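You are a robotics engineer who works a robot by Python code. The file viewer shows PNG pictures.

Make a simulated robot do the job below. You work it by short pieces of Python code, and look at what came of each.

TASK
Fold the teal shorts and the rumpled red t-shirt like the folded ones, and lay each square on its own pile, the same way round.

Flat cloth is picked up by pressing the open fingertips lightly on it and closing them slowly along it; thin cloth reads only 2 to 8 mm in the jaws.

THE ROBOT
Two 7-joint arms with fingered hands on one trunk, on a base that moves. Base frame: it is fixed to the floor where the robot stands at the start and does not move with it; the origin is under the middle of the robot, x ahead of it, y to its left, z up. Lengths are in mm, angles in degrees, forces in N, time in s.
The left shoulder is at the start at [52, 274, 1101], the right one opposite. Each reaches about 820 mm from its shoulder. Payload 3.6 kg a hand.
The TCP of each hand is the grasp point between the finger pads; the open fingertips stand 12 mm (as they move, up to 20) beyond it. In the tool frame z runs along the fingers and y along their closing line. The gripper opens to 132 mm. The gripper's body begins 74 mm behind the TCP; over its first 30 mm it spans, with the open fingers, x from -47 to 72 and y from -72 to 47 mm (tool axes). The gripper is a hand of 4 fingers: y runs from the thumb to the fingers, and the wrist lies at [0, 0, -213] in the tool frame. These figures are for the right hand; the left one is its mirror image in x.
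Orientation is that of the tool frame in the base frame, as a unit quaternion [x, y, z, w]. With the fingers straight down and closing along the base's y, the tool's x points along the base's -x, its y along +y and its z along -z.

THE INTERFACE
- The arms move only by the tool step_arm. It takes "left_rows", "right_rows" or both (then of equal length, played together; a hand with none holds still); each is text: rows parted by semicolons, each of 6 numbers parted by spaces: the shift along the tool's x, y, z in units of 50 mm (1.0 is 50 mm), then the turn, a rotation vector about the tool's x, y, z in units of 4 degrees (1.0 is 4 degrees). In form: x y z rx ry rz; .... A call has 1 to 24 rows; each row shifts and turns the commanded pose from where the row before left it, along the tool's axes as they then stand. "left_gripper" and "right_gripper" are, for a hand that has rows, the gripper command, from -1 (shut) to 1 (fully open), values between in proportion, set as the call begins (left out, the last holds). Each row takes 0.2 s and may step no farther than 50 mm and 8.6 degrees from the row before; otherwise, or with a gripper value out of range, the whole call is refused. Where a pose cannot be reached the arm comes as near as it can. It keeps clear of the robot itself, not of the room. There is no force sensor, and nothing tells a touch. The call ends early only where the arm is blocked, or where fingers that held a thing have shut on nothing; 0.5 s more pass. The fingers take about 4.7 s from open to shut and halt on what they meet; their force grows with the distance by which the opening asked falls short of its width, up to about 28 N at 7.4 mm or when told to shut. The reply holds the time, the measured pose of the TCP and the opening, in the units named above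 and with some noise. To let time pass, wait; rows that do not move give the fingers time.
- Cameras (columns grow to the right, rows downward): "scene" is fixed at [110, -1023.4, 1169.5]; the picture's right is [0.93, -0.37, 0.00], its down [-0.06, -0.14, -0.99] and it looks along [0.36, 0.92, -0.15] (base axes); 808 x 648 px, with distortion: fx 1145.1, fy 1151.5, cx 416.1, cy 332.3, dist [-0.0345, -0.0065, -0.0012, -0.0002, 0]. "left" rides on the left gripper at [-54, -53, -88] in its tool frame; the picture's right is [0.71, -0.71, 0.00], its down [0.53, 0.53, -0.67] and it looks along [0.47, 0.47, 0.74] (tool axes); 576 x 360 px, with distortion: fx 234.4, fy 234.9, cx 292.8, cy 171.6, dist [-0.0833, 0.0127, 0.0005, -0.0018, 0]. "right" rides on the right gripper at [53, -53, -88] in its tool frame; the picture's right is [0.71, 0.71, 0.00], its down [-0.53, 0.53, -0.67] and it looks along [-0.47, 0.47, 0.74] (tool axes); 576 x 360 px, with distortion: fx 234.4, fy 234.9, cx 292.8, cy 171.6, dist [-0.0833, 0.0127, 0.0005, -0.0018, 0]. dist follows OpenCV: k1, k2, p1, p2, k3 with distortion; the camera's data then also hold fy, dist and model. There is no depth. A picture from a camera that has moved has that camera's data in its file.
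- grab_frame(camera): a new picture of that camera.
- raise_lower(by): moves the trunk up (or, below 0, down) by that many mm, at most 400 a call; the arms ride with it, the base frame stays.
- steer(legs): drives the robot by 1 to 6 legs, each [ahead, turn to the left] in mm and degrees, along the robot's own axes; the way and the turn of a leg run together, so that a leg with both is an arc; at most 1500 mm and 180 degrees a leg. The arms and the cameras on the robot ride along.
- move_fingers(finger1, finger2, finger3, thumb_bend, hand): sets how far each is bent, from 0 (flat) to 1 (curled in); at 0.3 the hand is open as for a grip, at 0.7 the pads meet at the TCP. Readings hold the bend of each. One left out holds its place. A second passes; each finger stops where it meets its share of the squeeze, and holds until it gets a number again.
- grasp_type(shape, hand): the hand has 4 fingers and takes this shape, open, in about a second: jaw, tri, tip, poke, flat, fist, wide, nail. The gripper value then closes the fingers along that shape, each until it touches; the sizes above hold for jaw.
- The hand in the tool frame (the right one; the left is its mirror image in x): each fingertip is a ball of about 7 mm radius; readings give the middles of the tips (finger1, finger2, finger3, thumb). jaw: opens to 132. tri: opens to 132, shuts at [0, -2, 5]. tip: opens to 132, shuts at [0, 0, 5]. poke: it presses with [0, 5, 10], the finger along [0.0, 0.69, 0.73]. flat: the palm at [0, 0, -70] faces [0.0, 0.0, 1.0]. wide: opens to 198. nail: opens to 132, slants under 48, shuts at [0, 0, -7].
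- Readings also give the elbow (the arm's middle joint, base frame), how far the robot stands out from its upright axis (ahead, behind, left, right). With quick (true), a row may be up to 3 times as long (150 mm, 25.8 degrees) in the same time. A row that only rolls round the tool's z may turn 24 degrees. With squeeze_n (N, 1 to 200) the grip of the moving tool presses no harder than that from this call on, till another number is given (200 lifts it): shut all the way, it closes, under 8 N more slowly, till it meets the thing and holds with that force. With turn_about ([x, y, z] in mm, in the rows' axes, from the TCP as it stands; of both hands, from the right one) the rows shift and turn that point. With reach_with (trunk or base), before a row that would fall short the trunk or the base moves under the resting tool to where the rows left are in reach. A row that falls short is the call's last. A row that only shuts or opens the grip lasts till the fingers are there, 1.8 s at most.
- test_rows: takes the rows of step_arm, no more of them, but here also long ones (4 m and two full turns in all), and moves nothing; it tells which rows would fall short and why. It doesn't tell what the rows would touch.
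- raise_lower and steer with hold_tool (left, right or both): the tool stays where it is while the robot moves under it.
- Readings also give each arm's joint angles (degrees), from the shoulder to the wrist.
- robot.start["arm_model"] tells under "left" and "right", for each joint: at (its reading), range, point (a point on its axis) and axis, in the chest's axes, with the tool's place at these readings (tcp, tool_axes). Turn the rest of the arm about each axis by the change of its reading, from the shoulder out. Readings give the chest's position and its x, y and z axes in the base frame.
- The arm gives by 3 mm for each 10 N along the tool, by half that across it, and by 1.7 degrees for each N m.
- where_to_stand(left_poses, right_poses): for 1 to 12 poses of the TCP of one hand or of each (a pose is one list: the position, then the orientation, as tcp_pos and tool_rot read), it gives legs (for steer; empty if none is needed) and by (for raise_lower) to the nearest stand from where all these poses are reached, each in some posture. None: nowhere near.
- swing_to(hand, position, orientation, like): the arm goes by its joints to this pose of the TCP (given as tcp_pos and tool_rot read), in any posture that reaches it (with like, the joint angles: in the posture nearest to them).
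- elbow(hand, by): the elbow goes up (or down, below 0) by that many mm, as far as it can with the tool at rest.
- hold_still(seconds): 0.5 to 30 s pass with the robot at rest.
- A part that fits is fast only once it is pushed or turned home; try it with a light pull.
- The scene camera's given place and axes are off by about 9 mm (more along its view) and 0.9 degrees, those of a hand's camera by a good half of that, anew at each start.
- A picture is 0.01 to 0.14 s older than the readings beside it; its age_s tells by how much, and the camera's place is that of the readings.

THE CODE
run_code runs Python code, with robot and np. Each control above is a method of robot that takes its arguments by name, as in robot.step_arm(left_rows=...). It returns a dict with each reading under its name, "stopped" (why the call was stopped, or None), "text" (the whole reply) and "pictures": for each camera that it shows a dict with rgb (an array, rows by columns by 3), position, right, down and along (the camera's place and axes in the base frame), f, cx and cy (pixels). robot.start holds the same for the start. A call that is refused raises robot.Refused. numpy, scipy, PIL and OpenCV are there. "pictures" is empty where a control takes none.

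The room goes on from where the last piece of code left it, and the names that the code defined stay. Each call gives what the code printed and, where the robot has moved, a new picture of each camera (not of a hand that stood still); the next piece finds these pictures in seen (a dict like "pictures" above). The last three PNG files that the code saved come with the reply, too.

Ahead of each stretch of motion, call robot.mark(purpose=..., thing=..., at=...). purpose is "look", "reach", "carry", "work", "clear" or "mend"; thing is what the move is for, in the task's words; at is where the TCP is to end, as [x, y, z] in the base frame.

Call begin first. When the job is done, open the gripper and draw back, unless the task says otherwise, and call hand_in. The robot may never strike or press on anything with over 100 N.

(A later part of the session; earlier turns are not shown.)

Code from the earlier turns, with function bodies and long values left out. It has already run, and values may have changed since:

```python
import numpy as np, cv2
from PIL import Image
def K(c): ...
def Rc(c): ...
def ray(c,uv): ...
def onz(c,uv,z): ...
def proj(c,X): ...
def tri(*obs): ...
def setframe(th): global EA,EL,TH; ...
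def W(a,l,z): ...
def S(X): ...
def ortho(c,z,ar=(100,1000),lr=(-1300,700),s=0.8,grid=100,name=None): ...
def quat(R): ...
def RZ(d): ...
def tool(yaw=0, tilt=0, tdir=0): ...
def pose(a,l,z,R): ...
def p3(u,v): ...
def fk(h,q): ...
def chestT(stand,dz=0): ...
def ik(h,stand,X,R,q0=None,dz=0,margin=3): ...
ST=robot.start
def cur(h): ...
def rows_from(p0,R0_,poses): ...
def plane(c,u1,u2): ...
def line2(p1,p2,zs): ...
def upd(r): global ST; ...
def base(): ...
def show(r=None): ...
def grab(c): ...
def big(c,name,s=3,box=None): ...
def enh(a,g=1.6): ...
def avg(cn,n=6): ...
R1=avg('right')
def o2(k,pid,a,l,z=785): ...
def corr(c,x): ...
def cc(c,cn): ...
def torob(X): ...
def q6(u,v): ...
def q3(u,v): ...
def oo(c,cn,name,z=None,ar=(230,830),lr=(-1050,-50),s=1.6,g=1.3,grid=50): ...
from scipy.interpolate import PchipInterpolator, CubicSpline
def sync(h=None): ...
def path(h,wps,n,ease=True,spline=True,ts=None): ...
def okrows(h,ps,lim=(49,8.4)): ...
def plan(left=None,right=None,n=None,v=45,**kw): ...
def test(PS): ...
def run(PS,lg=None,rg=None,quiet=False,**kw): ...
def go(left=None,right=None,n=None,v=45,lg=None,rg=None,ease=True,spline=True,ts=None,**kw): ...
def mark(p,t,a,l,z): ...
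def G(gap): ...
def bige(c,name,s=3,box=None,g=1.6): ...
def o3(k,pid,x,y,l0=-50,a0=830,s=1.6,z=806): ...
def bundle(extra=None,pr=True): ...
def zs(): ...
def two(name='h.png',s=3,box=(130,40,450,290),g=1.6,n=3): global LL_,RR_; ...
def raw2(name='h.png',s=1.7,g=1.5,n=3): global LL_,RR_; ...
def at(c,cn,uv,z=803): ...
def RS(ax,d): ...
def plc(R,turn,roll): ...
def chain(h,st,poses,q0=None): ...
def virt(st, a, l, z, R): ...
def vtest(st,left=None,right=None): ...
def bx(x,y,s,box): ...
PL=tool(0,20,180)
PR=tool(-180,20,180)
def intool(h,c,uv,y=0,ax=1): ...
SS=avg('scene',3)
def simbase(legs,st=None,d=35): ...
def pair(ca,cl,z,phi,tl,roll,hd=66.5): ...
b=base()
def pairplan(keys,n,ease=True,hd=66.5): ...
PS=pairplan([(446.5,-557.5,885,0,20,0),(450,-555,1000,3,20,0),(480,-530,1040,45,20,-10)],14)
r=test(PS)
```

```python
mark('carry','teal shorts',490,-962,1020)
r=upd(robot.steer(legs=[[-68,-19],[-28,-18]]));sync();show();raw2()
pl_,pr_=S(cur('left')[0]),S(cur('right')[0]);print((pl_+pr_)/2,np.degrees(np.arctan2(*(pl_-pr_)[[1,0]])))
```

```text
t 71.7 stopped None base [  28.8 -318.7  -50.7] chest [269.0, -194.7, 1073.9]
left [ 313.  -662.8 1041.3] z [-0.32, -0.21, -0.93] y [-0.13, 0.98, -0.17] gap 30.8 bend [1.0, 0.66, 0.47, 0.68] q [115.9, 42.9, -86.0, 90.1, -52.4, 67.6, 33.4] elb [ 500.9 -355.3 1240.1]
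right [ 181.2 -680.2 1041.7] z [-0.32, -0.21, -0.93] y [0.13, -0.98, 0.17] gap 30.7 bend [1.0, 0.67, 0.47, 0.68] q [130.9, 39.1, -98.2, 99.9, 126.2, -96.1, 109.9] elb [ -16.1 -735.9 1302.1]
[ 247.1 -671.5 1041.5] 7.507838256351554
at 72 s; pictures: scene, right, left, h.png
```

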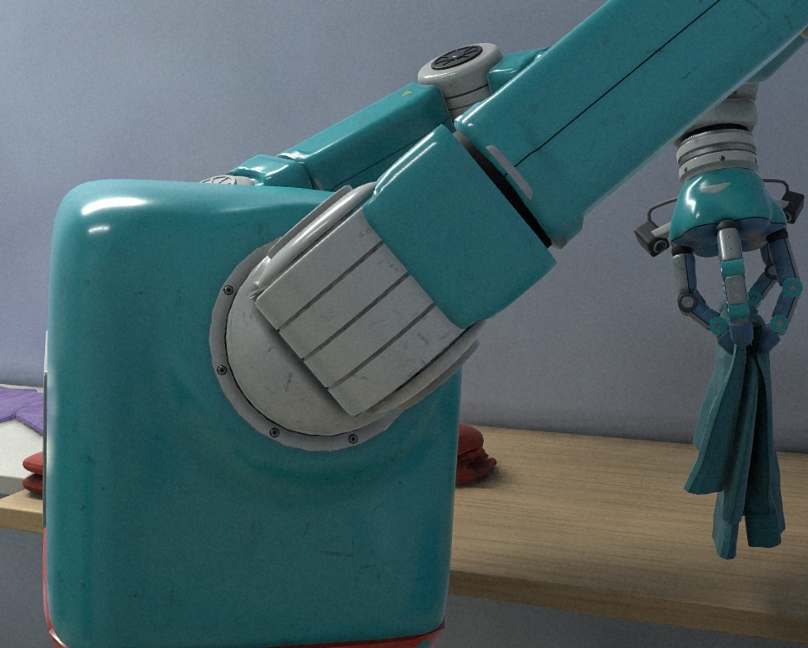

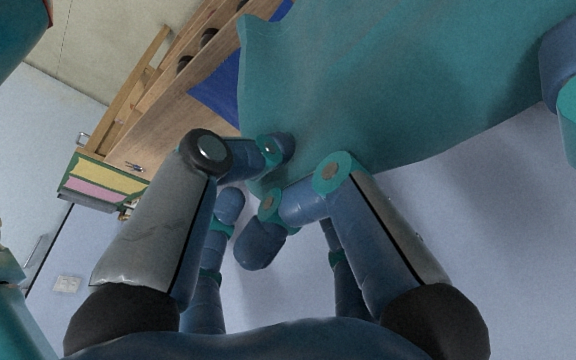

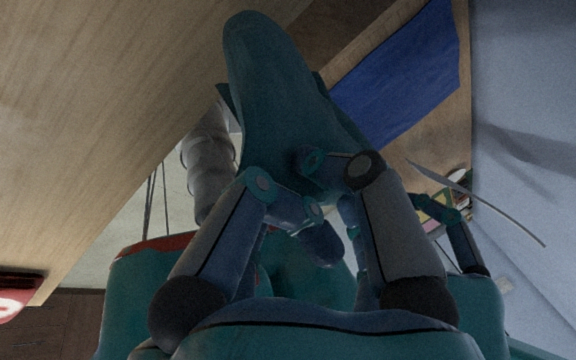

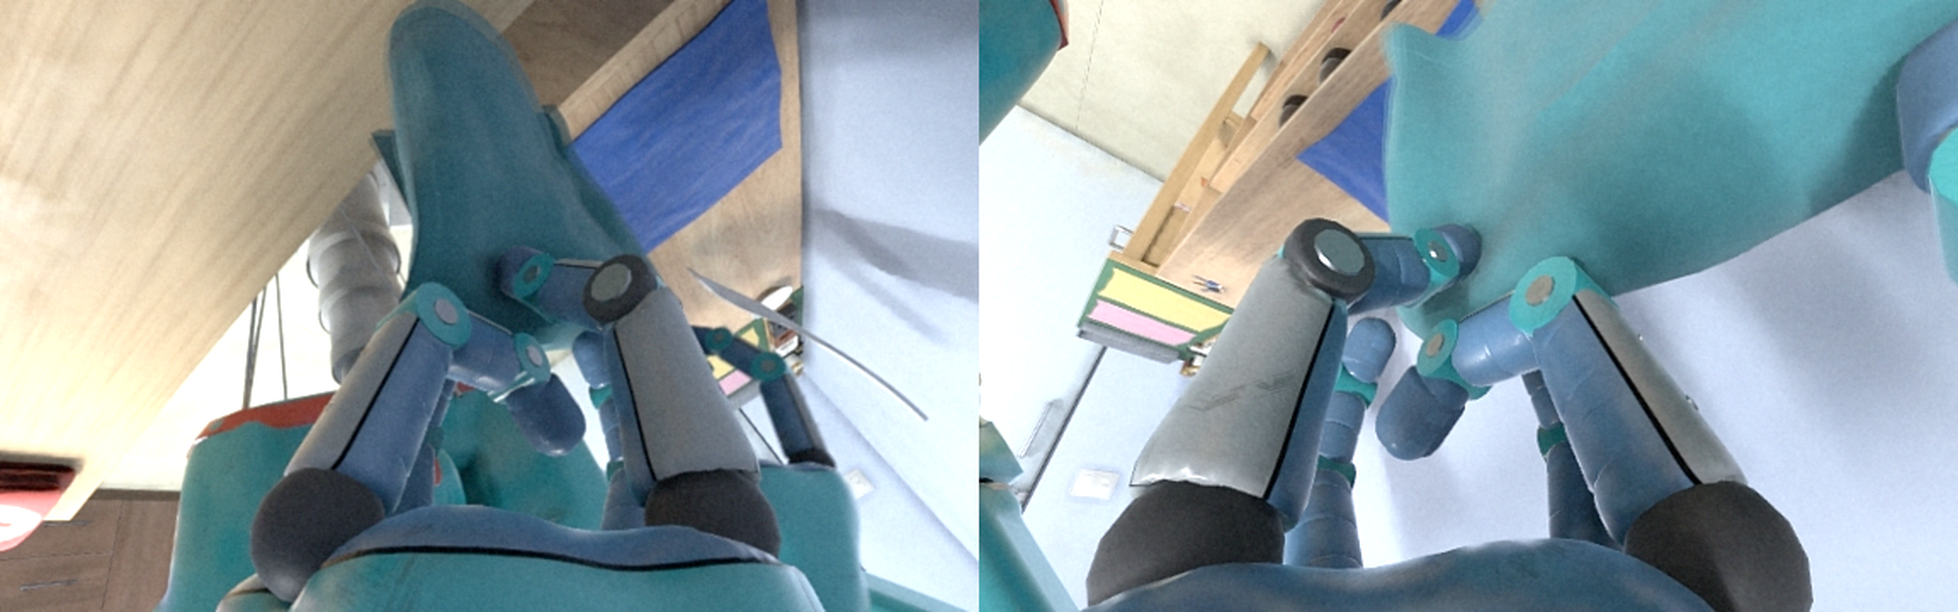

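```python
X,e=tri((cc(R1,'r'),(188,80)),(cc(LL_,'l'),(408,160)));print('grey tip',S(X),e)
X,e=tri((cc(R1,'r'),(0,85)),(cc(LL_,'l'),(490,197)));print('grey mid',S(X),e)
k0=(247.1,-671.5,1041,7.5,20,-10)
keys=[k0,(400,-800,1045,60,24,-35),(515,-893,1020,91,28,-58),(500,-893,985,91,28,-57),(420,-893,912,91,28,-50),(338,-893,860,91,28,-42)]
PS=pairplan(keys,40);r=test(PS)
for h in PS:
    q=ST[h+'_joint angles']
    for P_,R_ in PS[h][3::6]:
        q,e=ik(h,base(),P_,R_,q);Rc_,tc=chestT(base());print(h,round(e),q.round(),S(Rc_@fk(h,q)[2][3]+tc))
```

```text
grey tip [-210.1 -769.   830.7] [1.0, 1.0]
grey mid [-333.2 -847.5  967.8] [36.3, 36.3]
40 every row is in reach
left fingertips at the last pose, as now bent (base frame): [[815.0, -333.0, 892.0], [833.0, -322.0, 848.0], [860.0, -351.0, 873.0], [841.0, -311.0, 862.0]]
right fingertips at the last pose, as now bent (base frame): [[914.0, -422.0, 892.0], [945.0, -395.0, 866.0], [959.0, -439.0, 872.0], [935.0, -405.0, 855.0]]
left 0 [117.  46. -89.  93. -56.  62.  42.] [ 507.5 -340.3 1245.1]
left 0 [121.  49. -96.  97. -72.  50.  67.] [ 505.3 -325.3 1262.7]
left 0 [ 124.   41. -103.   93. -100.   52.  103.] [ 477.8 -358.1 1268.2]
left 0 [ 119.   17. -113.   63. -113.   65.  118.] [ 402.8 -451.4 1211.3]
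left 0 [ 114.   10. -114.   62. -115.   67.  127.] [ 382.6 -473.3 1171.3]
left 0 [ 111.    2. -110.   61. -115.   69.  133.] [ 355.8 -488.1 1139.1]
left 0 [ 108.   -3. -107.   58. -114.   70.  136.] [ 333.5 -495.3 1117.3]
right 0 [130.  36. -99.  94. 118. -97.  99.] [  -3.  -733.5 1294.5]
right 0 [ 128.   32. -103.   85.  101.  -89.   76.] [  16.2 -730.1 1282. ]
right 0 [ 122.   30. -106.   73.   84.  -65.   56.] [  31.7 -743.3 1249.2]
right 0 [103.  15. -95.  28.  89. -29.  11.] [  89.6 -737.  1130.2]
right 0 [ 98.  27. -98.  51.  64. -26.  36.] [  40.1 -785.8 1117.5]
right 0 [ 94.  39. -99.  71.  51. -32.  46.] [ -17.8 -821.  1114.8]
right 0 [  92.   45. -101.   81.   48.  -35.   47.] [ -51.9 -834.3 1116. ]
at 75 s; pictures: scene
```

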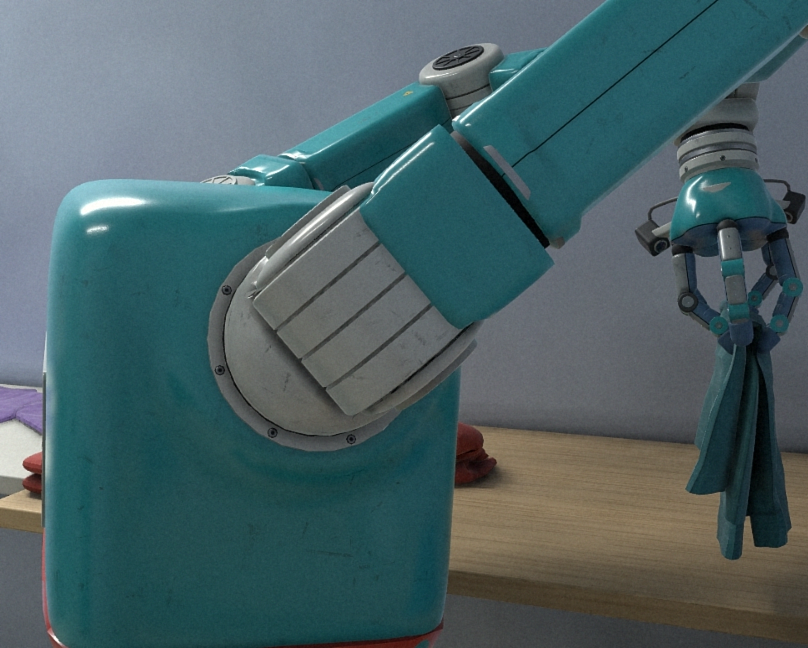

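```python
PS=pairplan([k0,(400,-800,1045,60,24,-35),(515,-893,1022,91,28,-58)],18)
run(PS,quiet=True);zs();raw2()
oo(LL_,'l','o.png',z=829,ar=(260,640),lr=(-1050,-700),s=2.5,g=1.5)
```

```text
left cmd [ 513.8 -826.5 1022. ] meas [ 514.6 -827.1 1021.6] tipz [-39.    4.8   5.3   3.7] tipy [14.1 -4.8] ballbottom [1036.3 1000.5 1023.5 1016.8] gap 30.9
right cmd [ 516.2 -959.5 1022. ] meas [ 517.3 -958.5 1020.9] tipz [-39.1   3.6   5.3   3.1] tipy [14.2 -3.2] ballbottom [1035.9 1024.1 1022.  1009.7] gap 30.5
at 82 s; pictures: scene, right, left, h.png, o.png
```

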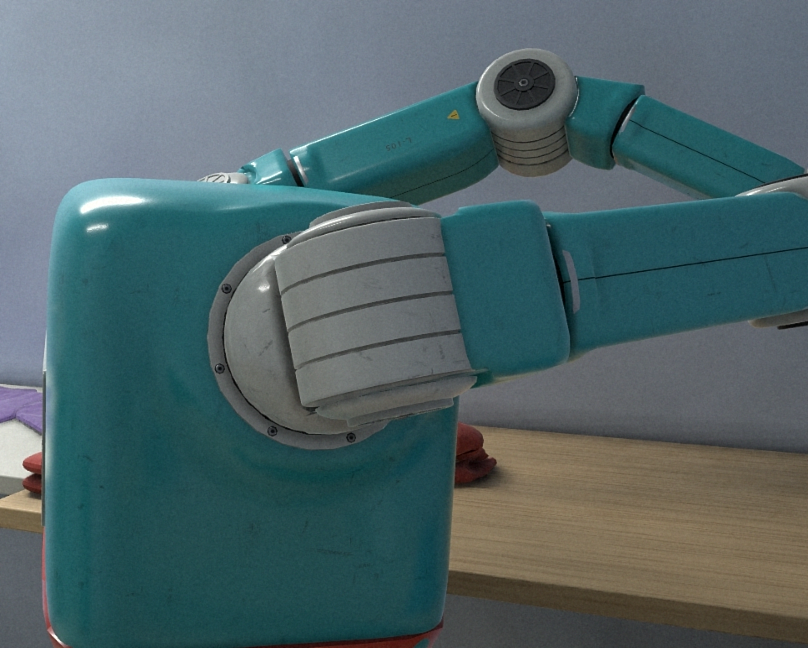

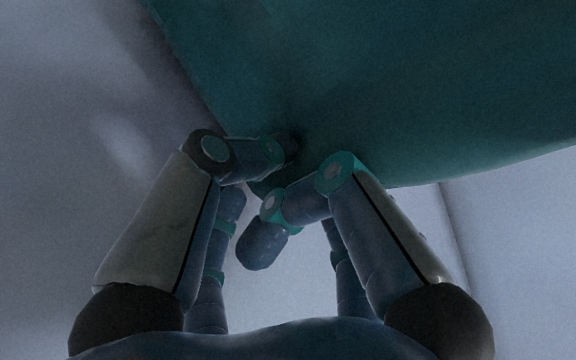

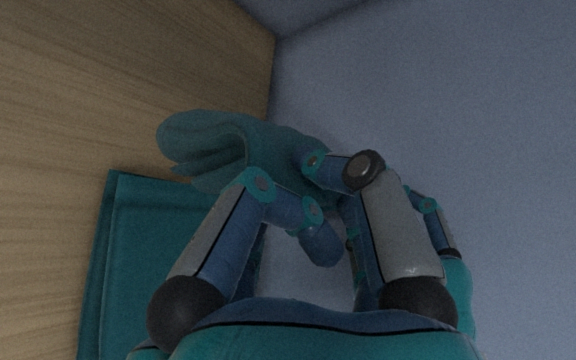

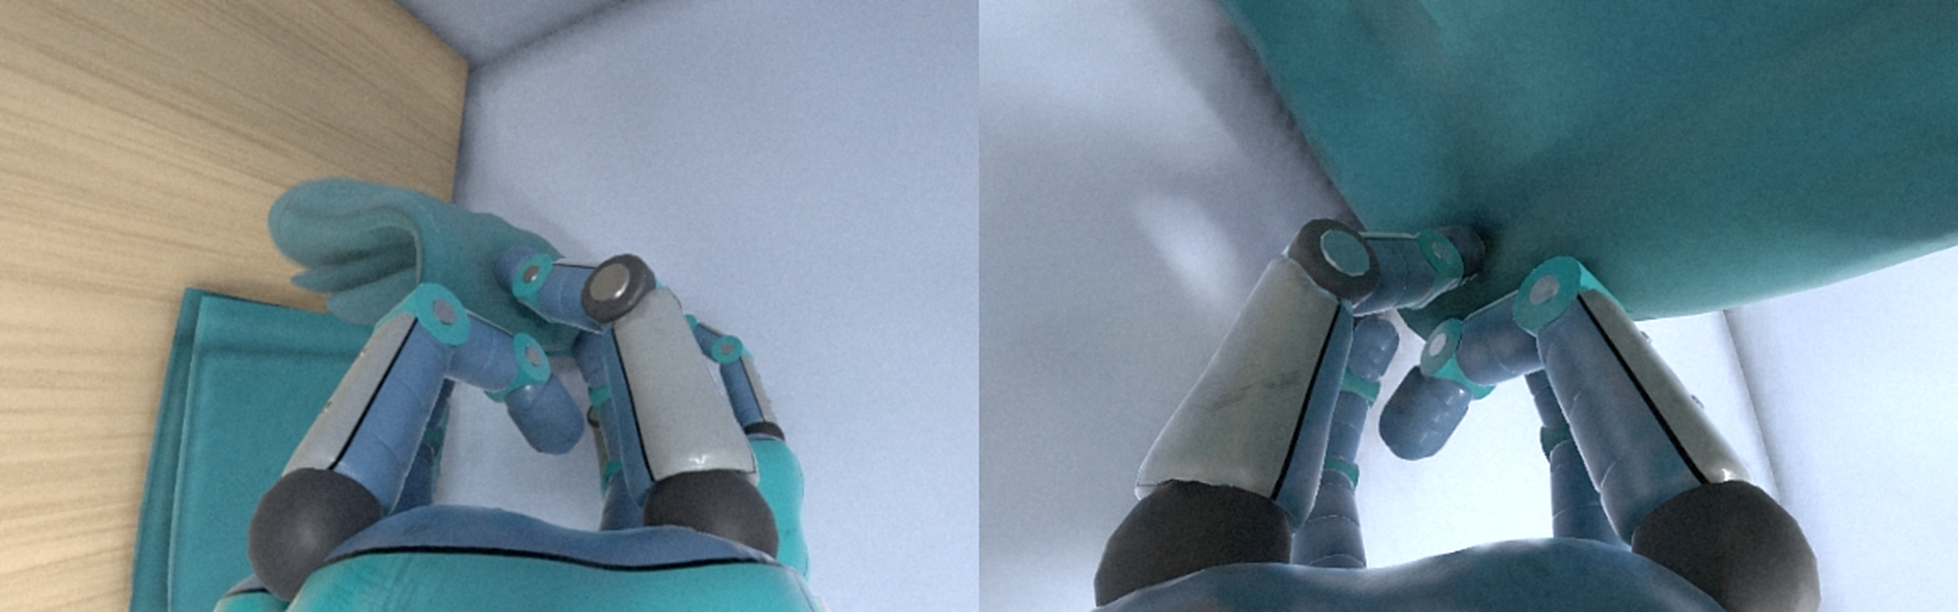

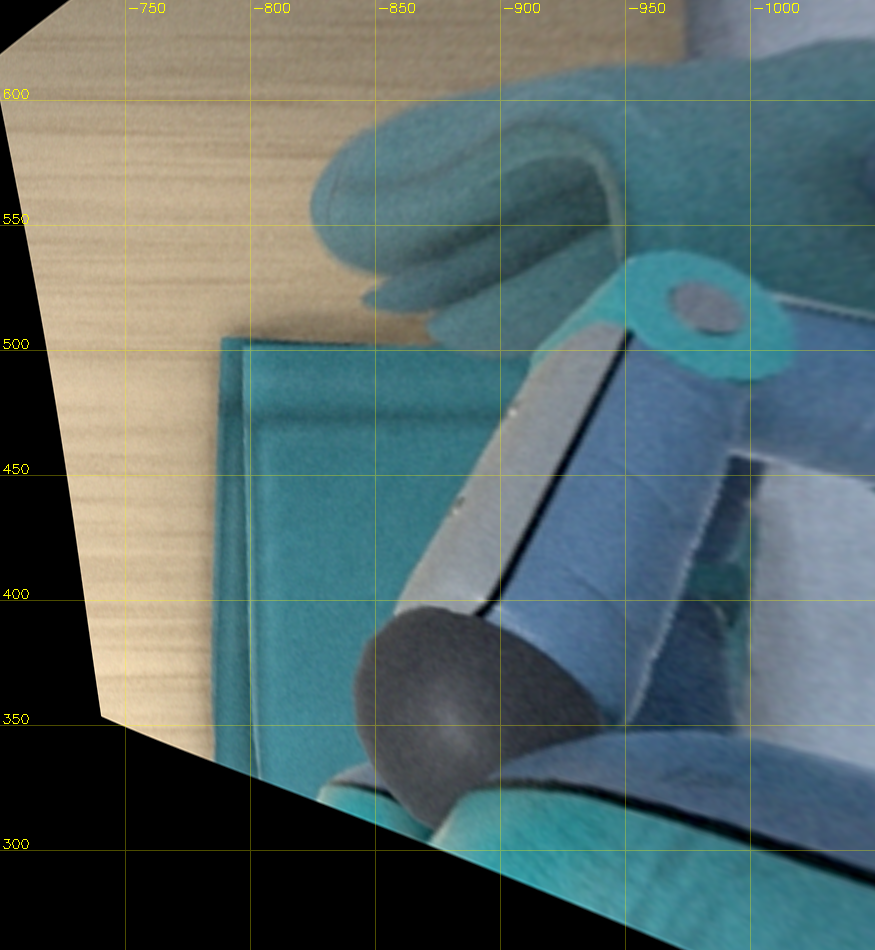

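```python
mark('carry','teal shorts',340,-960,860)
PS=pairplan([(515,-893,1022,91,28,-58),(490,-892,982,91,28,-57),(420,-891,916,91,28,-52),(365,-891,873,91,28,-46)],16)
run(PS,quiet=True);zs();raw2()
oo(LL_,'l','o.png',z=838,ar=(260,640),lr=(-1050,-700),s=2.5,g=1.5)
```

```text
left cmd [ 363.8 -824.5  873. ] meas [ 364.7 -825.   873.3] tipz [-39.    4.8   5.3   2.4] tipy [14.1 -4.5] ballbottom [895.2 853.4 877.8 867.9] gap 30.7
right cmd [ 366.2 -957.5  873. ] meas [ 367.2 -958.2  872.9] tipz [-39.1   3.6   6.3   2.9] tipy [14.2 -4.8] ballbottom [895.  873.7 876.5 860.6] gap 30.7
at 86 s; pictures: scene, right, left, h.png, o.png
```

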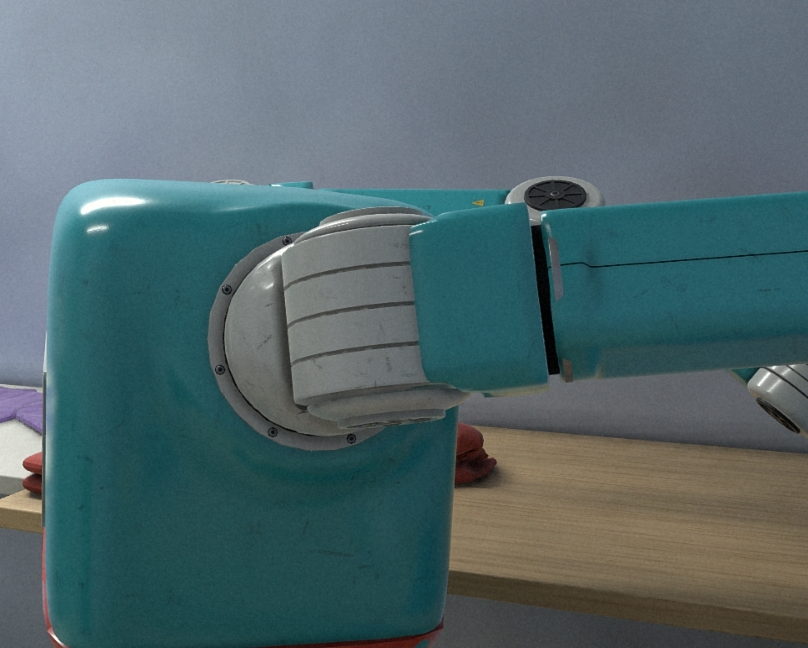

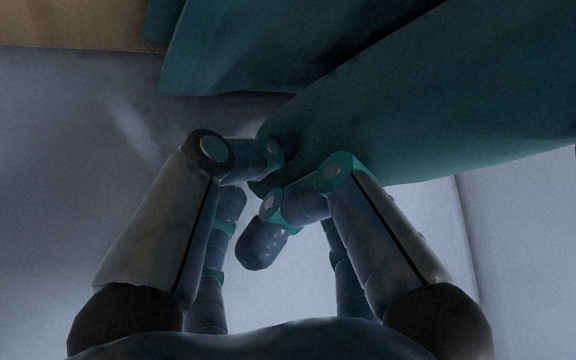

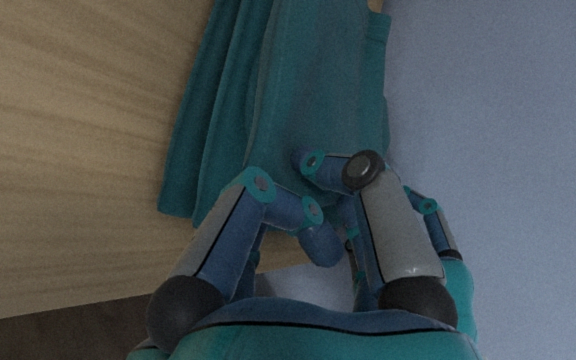

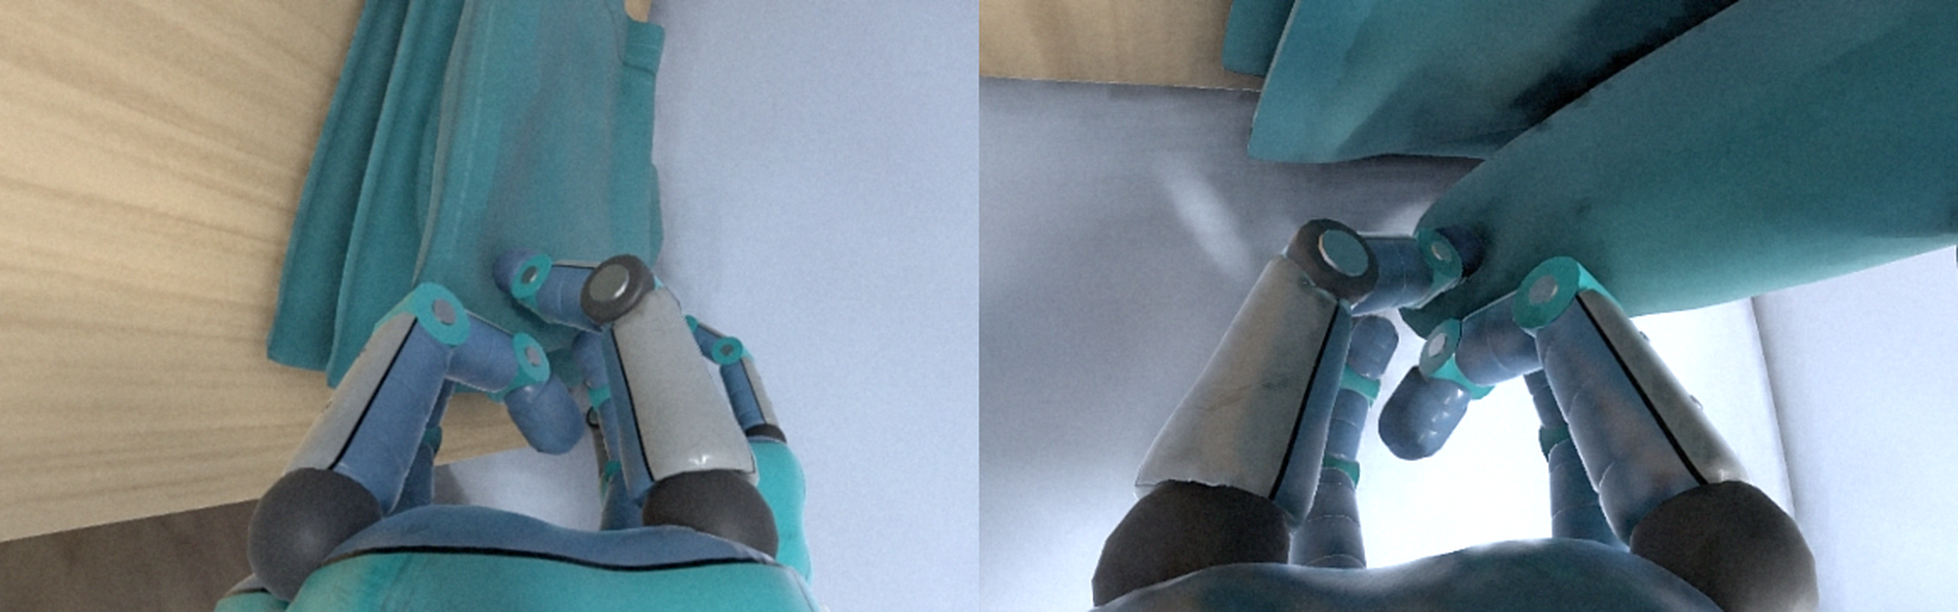

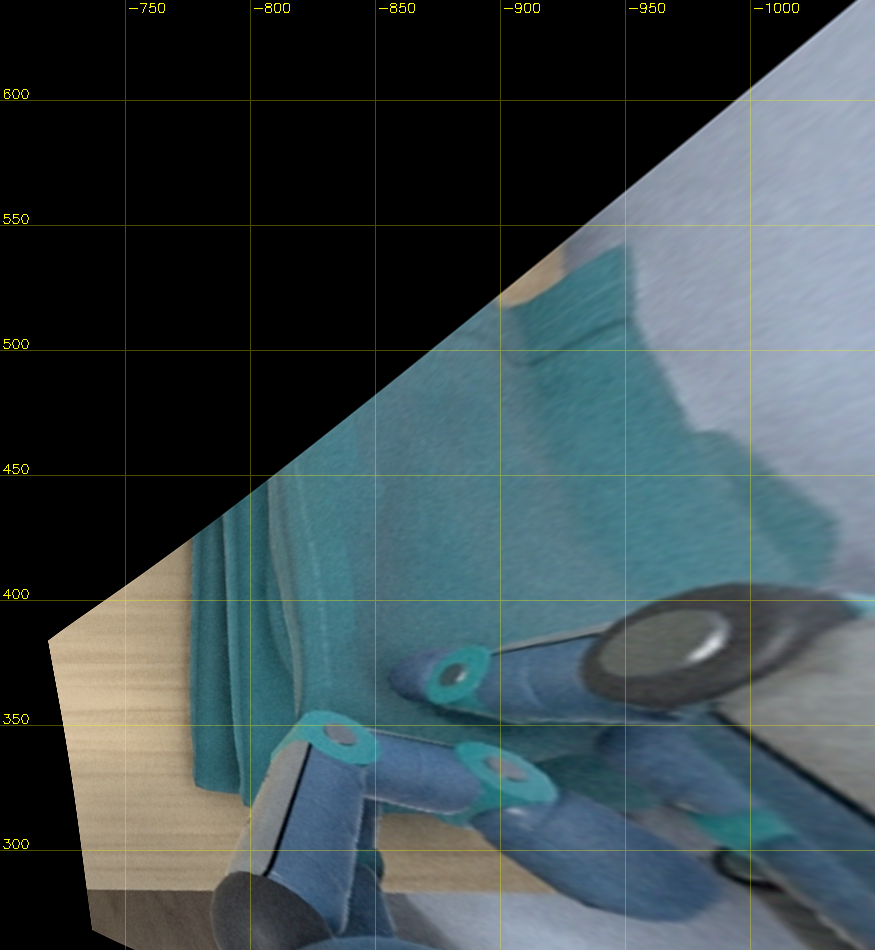

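```python
PS=pairplan([(365,-891,873,91,28,-46),(337,-888,858,91,28,-46)],5)
run(PS,quiet=True);zs()
mark('clear','teal shorts',270,-930,900)
upd(robot.move_fingers(finger2=0.56,thumb_bend=0.62,hand='right'))
upd(robot.move_fingers(finger2=0.63,thumb_bend=0.56,hand='left'));zs();raw2()
oo(LL_,'l','o.png',z=838,ar=(260,640),lr=(-1050,-700),s=2.5,g=1.5)
```

```text
left cmd [ 335.8 -821.5  858. ] meas [ 336.7 -822.3  857.9] tipz [-39.    4.8   5.3   2.4] tipy [14.1 -4.5] ballbottom [879.8 838.  862.5 852.5] gap 30.7
right cmd [ 338.2 -954.5  858. ] meas [ 339.5 -955.5  858. ] tipz [-39.1   3.6   6.3   2.9] tipy [14.2 -4.8] ballbottom [880.1 858.8 861.5 845.7] gap 30.7
left cmd [ 335.8 -821.5  858. ] meas [ 337.  -821.9  858.4] tipz [-39.    5.7   5.3   4.9] tipy [ 19.2 -29.9] ballbottom [880.3 834.1 863.1 869.8] gap 40.6
right cmd [ 338.2 -954.5  858. ] meas [ 339.8 -955.3  858.4] tipz [-39.1   4.6   6.3   4.9] tipy [ 29.4 -19.8] ballbottom [880.5 869.6 861.9 834. ] gap 36.3
at 90 s; pictures: scene, right, left, h.png, o.png
```

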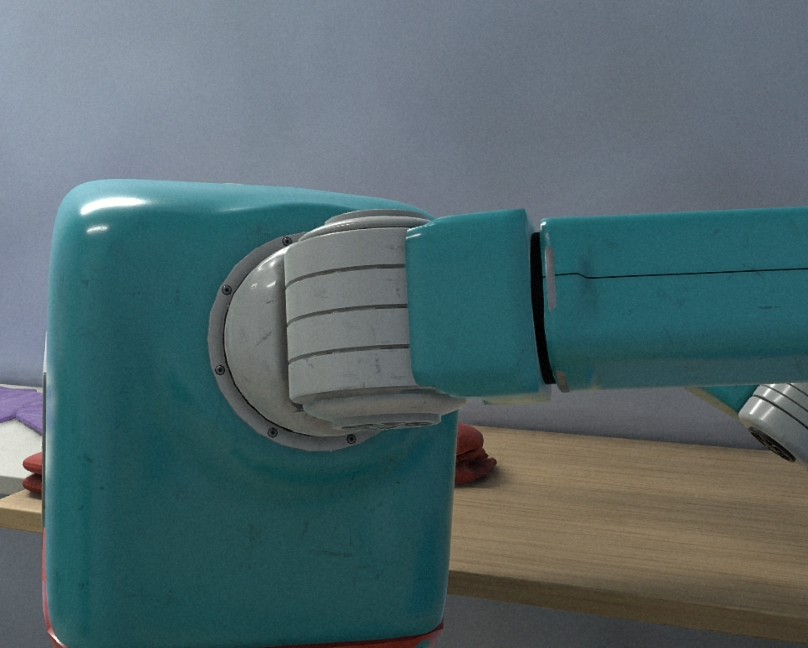

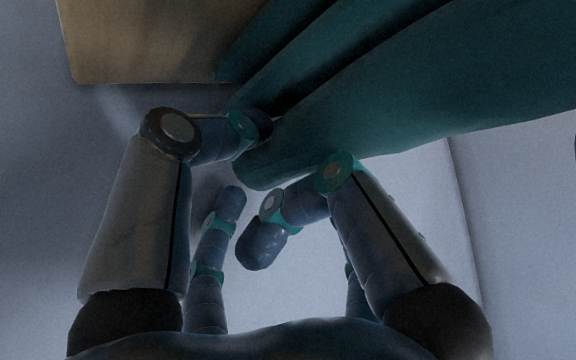

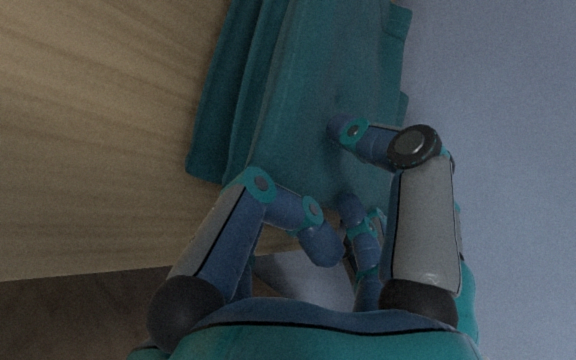

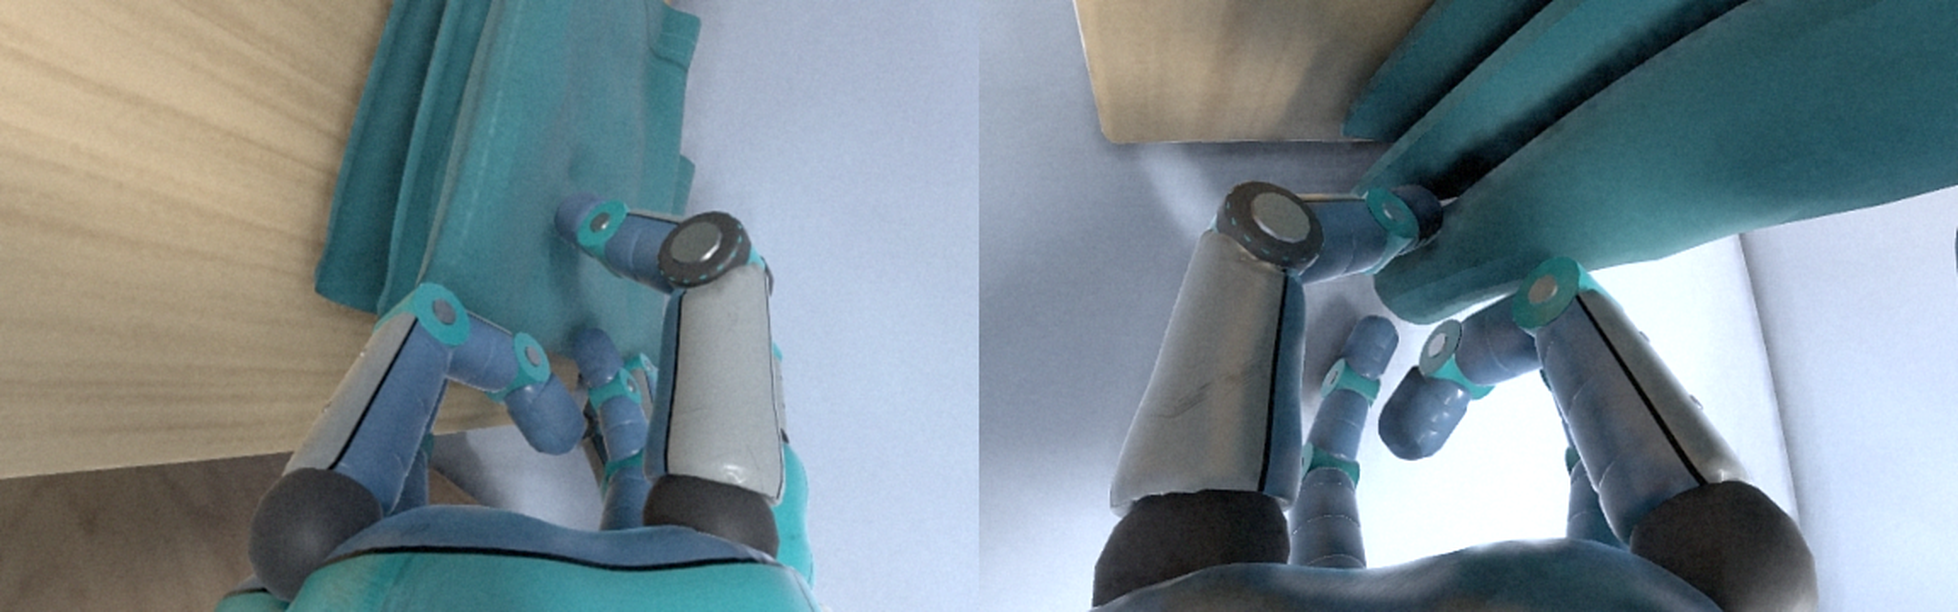

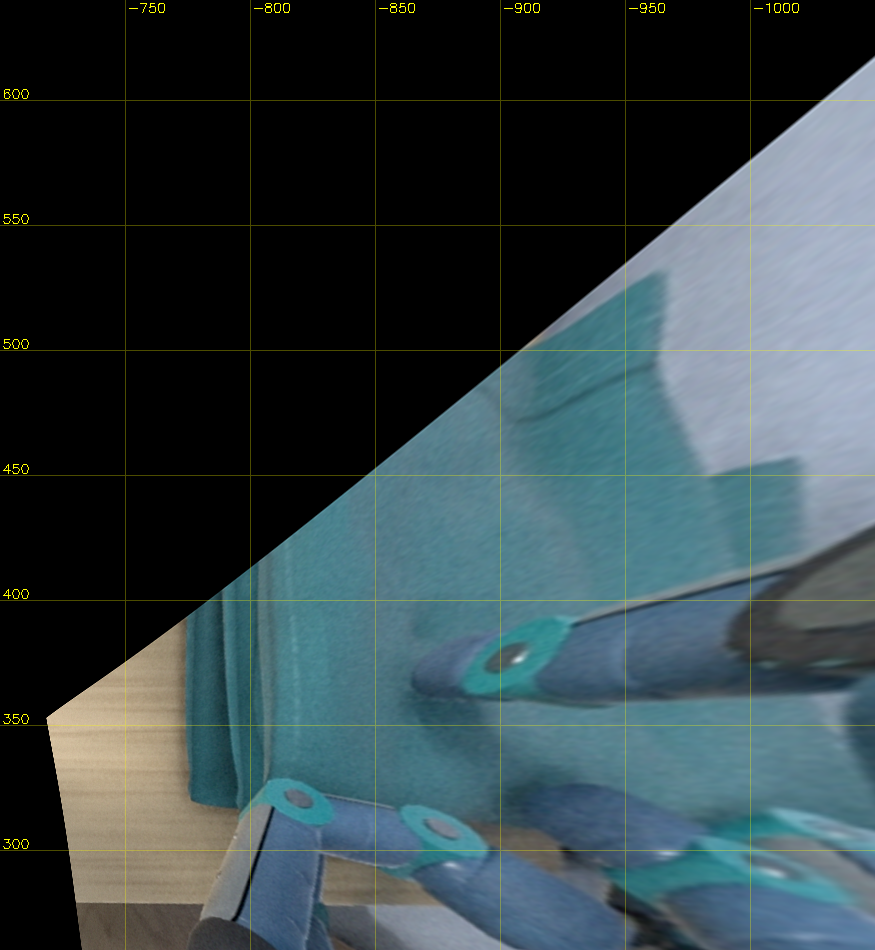

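```python
PS=pairplan([(337,-888,858,91,28,-46),(312,-888,862,91,28,-44),(300,-880,900,91,26,-35),(380,-820,1020,80,20,-15)],14);r=test(PS)
if 'every row' in r['text']:
    run(PS,quiet=True);show();raw2()
    a=oo(LL_,'l',None,z=840,ar=(260,600),lr=(-1050,-730),s=2.5,g=1.5);b=oo(RR_,'r',None,z=840,ar=(260,600),lr=(-1050,-730),s=2.5,g=1.5)
    Image.fromarray(np.hstack([a,b])).save('o.png')
```

```text
14 left hand would fall short: row 1, 2 (row 1: the arm would meet the robot's body; short by 10.0 mm and 0.0 degrees; another posture of the arm reaches the last pose; with reach_with the robot looks for a place from which the rows are in reach)
left fingertips at the last pose, as now bent (base frame): [[814.0, -234.0, 1061.0], [808.0, -236.0, 1011.0], [845.0, -262.0, 1031.0], [845.0, -208.0, 1023.0]]
right fingertips at the last pose, as now bent (base frame): [[894.0, -340.0, 1061.0], [926.0, -314.0, 1024.0], [926.0, -368.0, 1030.0], [888.0, -343.0, 1011.0]]
at 90 s; pictures: scene
```

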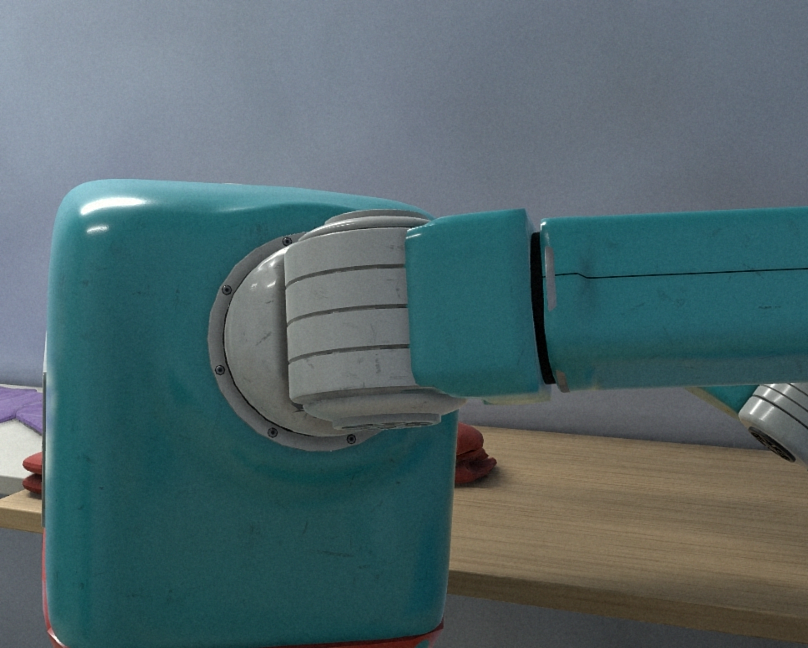

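```python
PS=pairplan([(337,-888,858,91,28,-46),(314,-888,862,91,28,-35),(303,-880,900,91,26,-24),(380,-820,1020,80,20,-15)],14);r=test(PS)
if 'every row' in r['text']:
    run(PS,quiet=True);show();raw2()
    a=oo(LL_,'l',None,z=840,ar=(260,600),lr=(-1050,-730),s=2.5,g=1.5);b=oo(RR_,'r',None,z=840,ar=(260,600),lr=(-1050,-730),s=2.5,g=1.5)
    Image.fromarray(np.hstack([a,b])).save('o.png')
```

```text
14 every row is in reach
left fingertips at the last pose, as now bent (base frame): [[813.0, -234.0, 1061.0], [808.0, -237.0, 1011.0], [845.0, -262.0, 1031.0], [845.0, -209.0, 1023.0]]
right fingertips at the last pose, as now bent (base frame): [[894.0, -340.0, 1061.0], [926.0, -314.0, 1023.0], [926.0, -368.0, 1030.0], [888.0, -343.0, 1011.0]]
t 94.0 stopped None base [  28.8 -318.7  -50.7] chest [270.0, -194.6, 1074.3]
left [ 391.6 -755.4 1020.3] z [0.18, -0.38, -0.91] y [-0.95, 0.17, -0.26] gap 40.7 bend [1.0, 0.63, 0.47, 0.56] q [96.3, 24.6, -56.3, 76.7, -110.3, 93.4, 106.3] elb [ 477.4 -425.9 1128. ]
right [ 369.  -885.9 1020. ] z [0.18, -0.38, -0.91] y [0.95, -0.17, 0.26] gap 36.3 bend [1.0, 0.56, 0.47, 0.62] q [116.8, 27.6, -102.0, 54.2, 103.5, -73.2, 10.5] elb [  46.3 -749.  1220.9]
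at 94 s; pictures: scene, right, left, h.png, o.png
```

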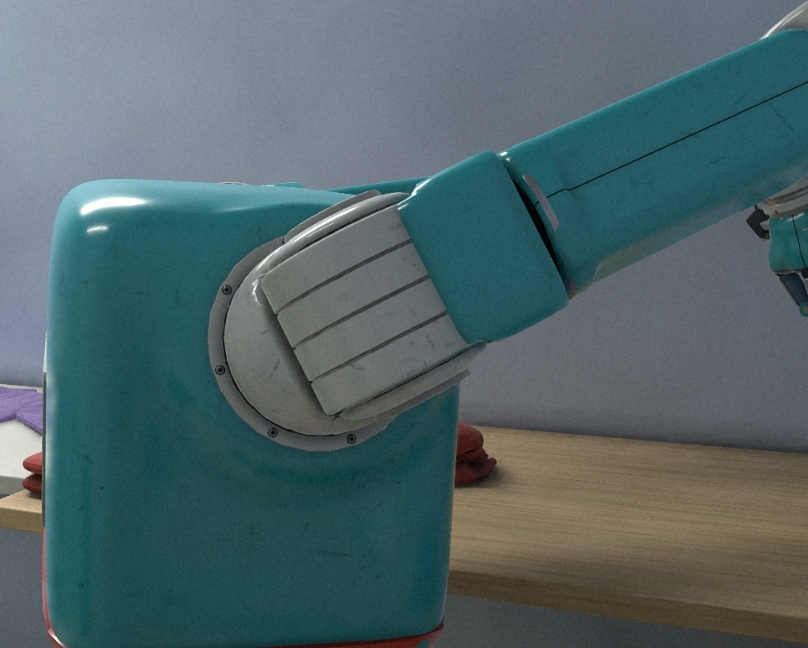

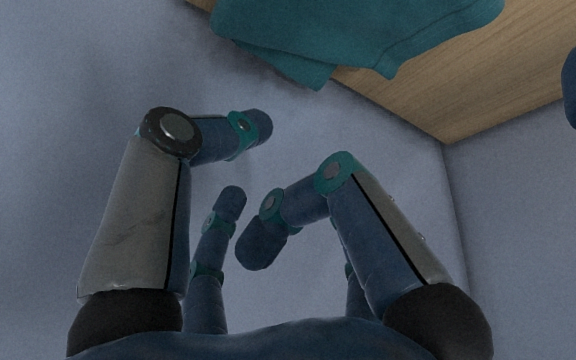

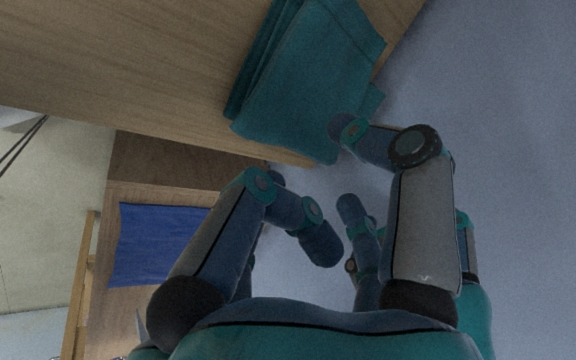

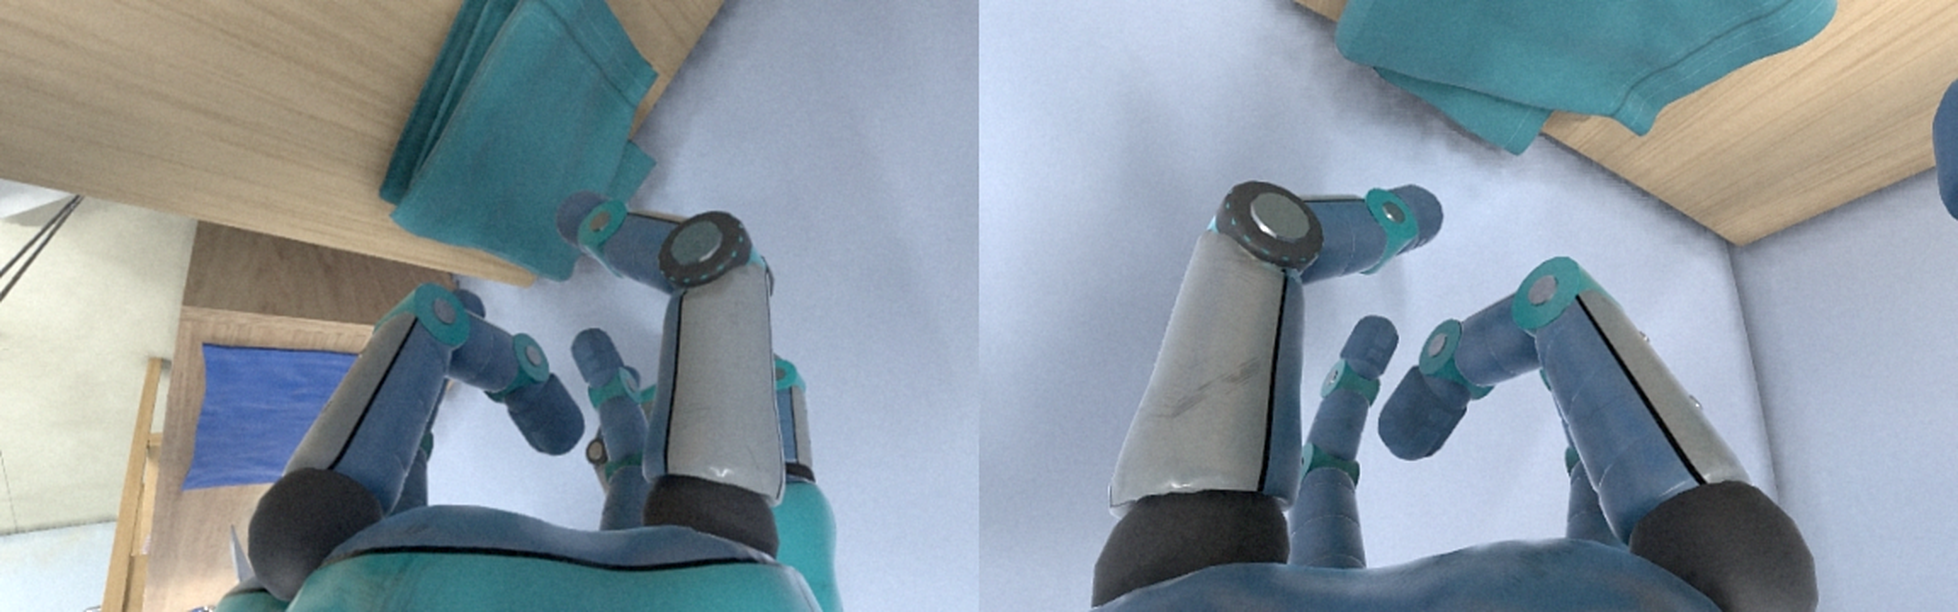

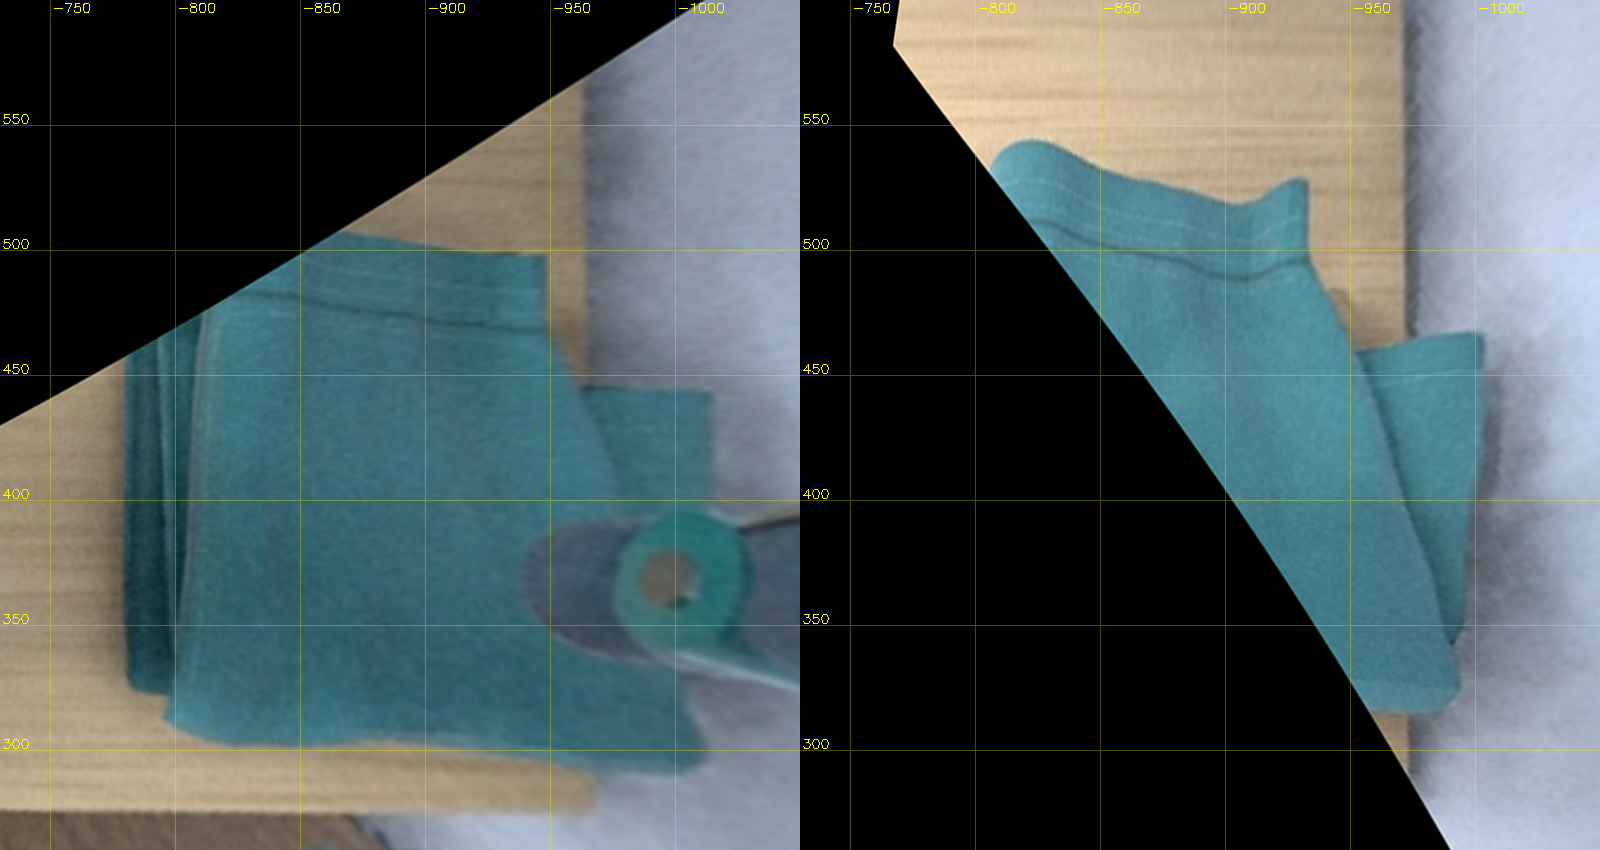

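```python
LS,RS_=LL_,RR_
for nm,a,b in [('waist outer',(657,73),(1646,134)),('seam outer',(637,106),(1612,116)),('hem corner',(655,161),(1520,154)),('near right',(570,279),(1345,55))]:
    X,e=tri((cc(LS,'l'),(a[0]/1.7,a[1]/1.7)),(cc(RS_,'r'),((b[0]-979)/1.7,b[1]/1.7)));print(nm,S(X),e)
bige(LS,'l.png',7,box=(210,0,410,175));bige(RS_,'r.png',5,box=(190,0,520,120))
```

```text
waist outer [ 488.9 -904.4  882.5] [1.6, 1.6]
seam outer [ 465.6 -909.7  878.7] [1.2, 1.2]
hem corner [ 443.  -968.4  875.6] [1.6, 1.6]
near right [ 323.6 -950.9  889.5] [0.2, 0.2]
at 94 s; pictures: l.png, r.png
```

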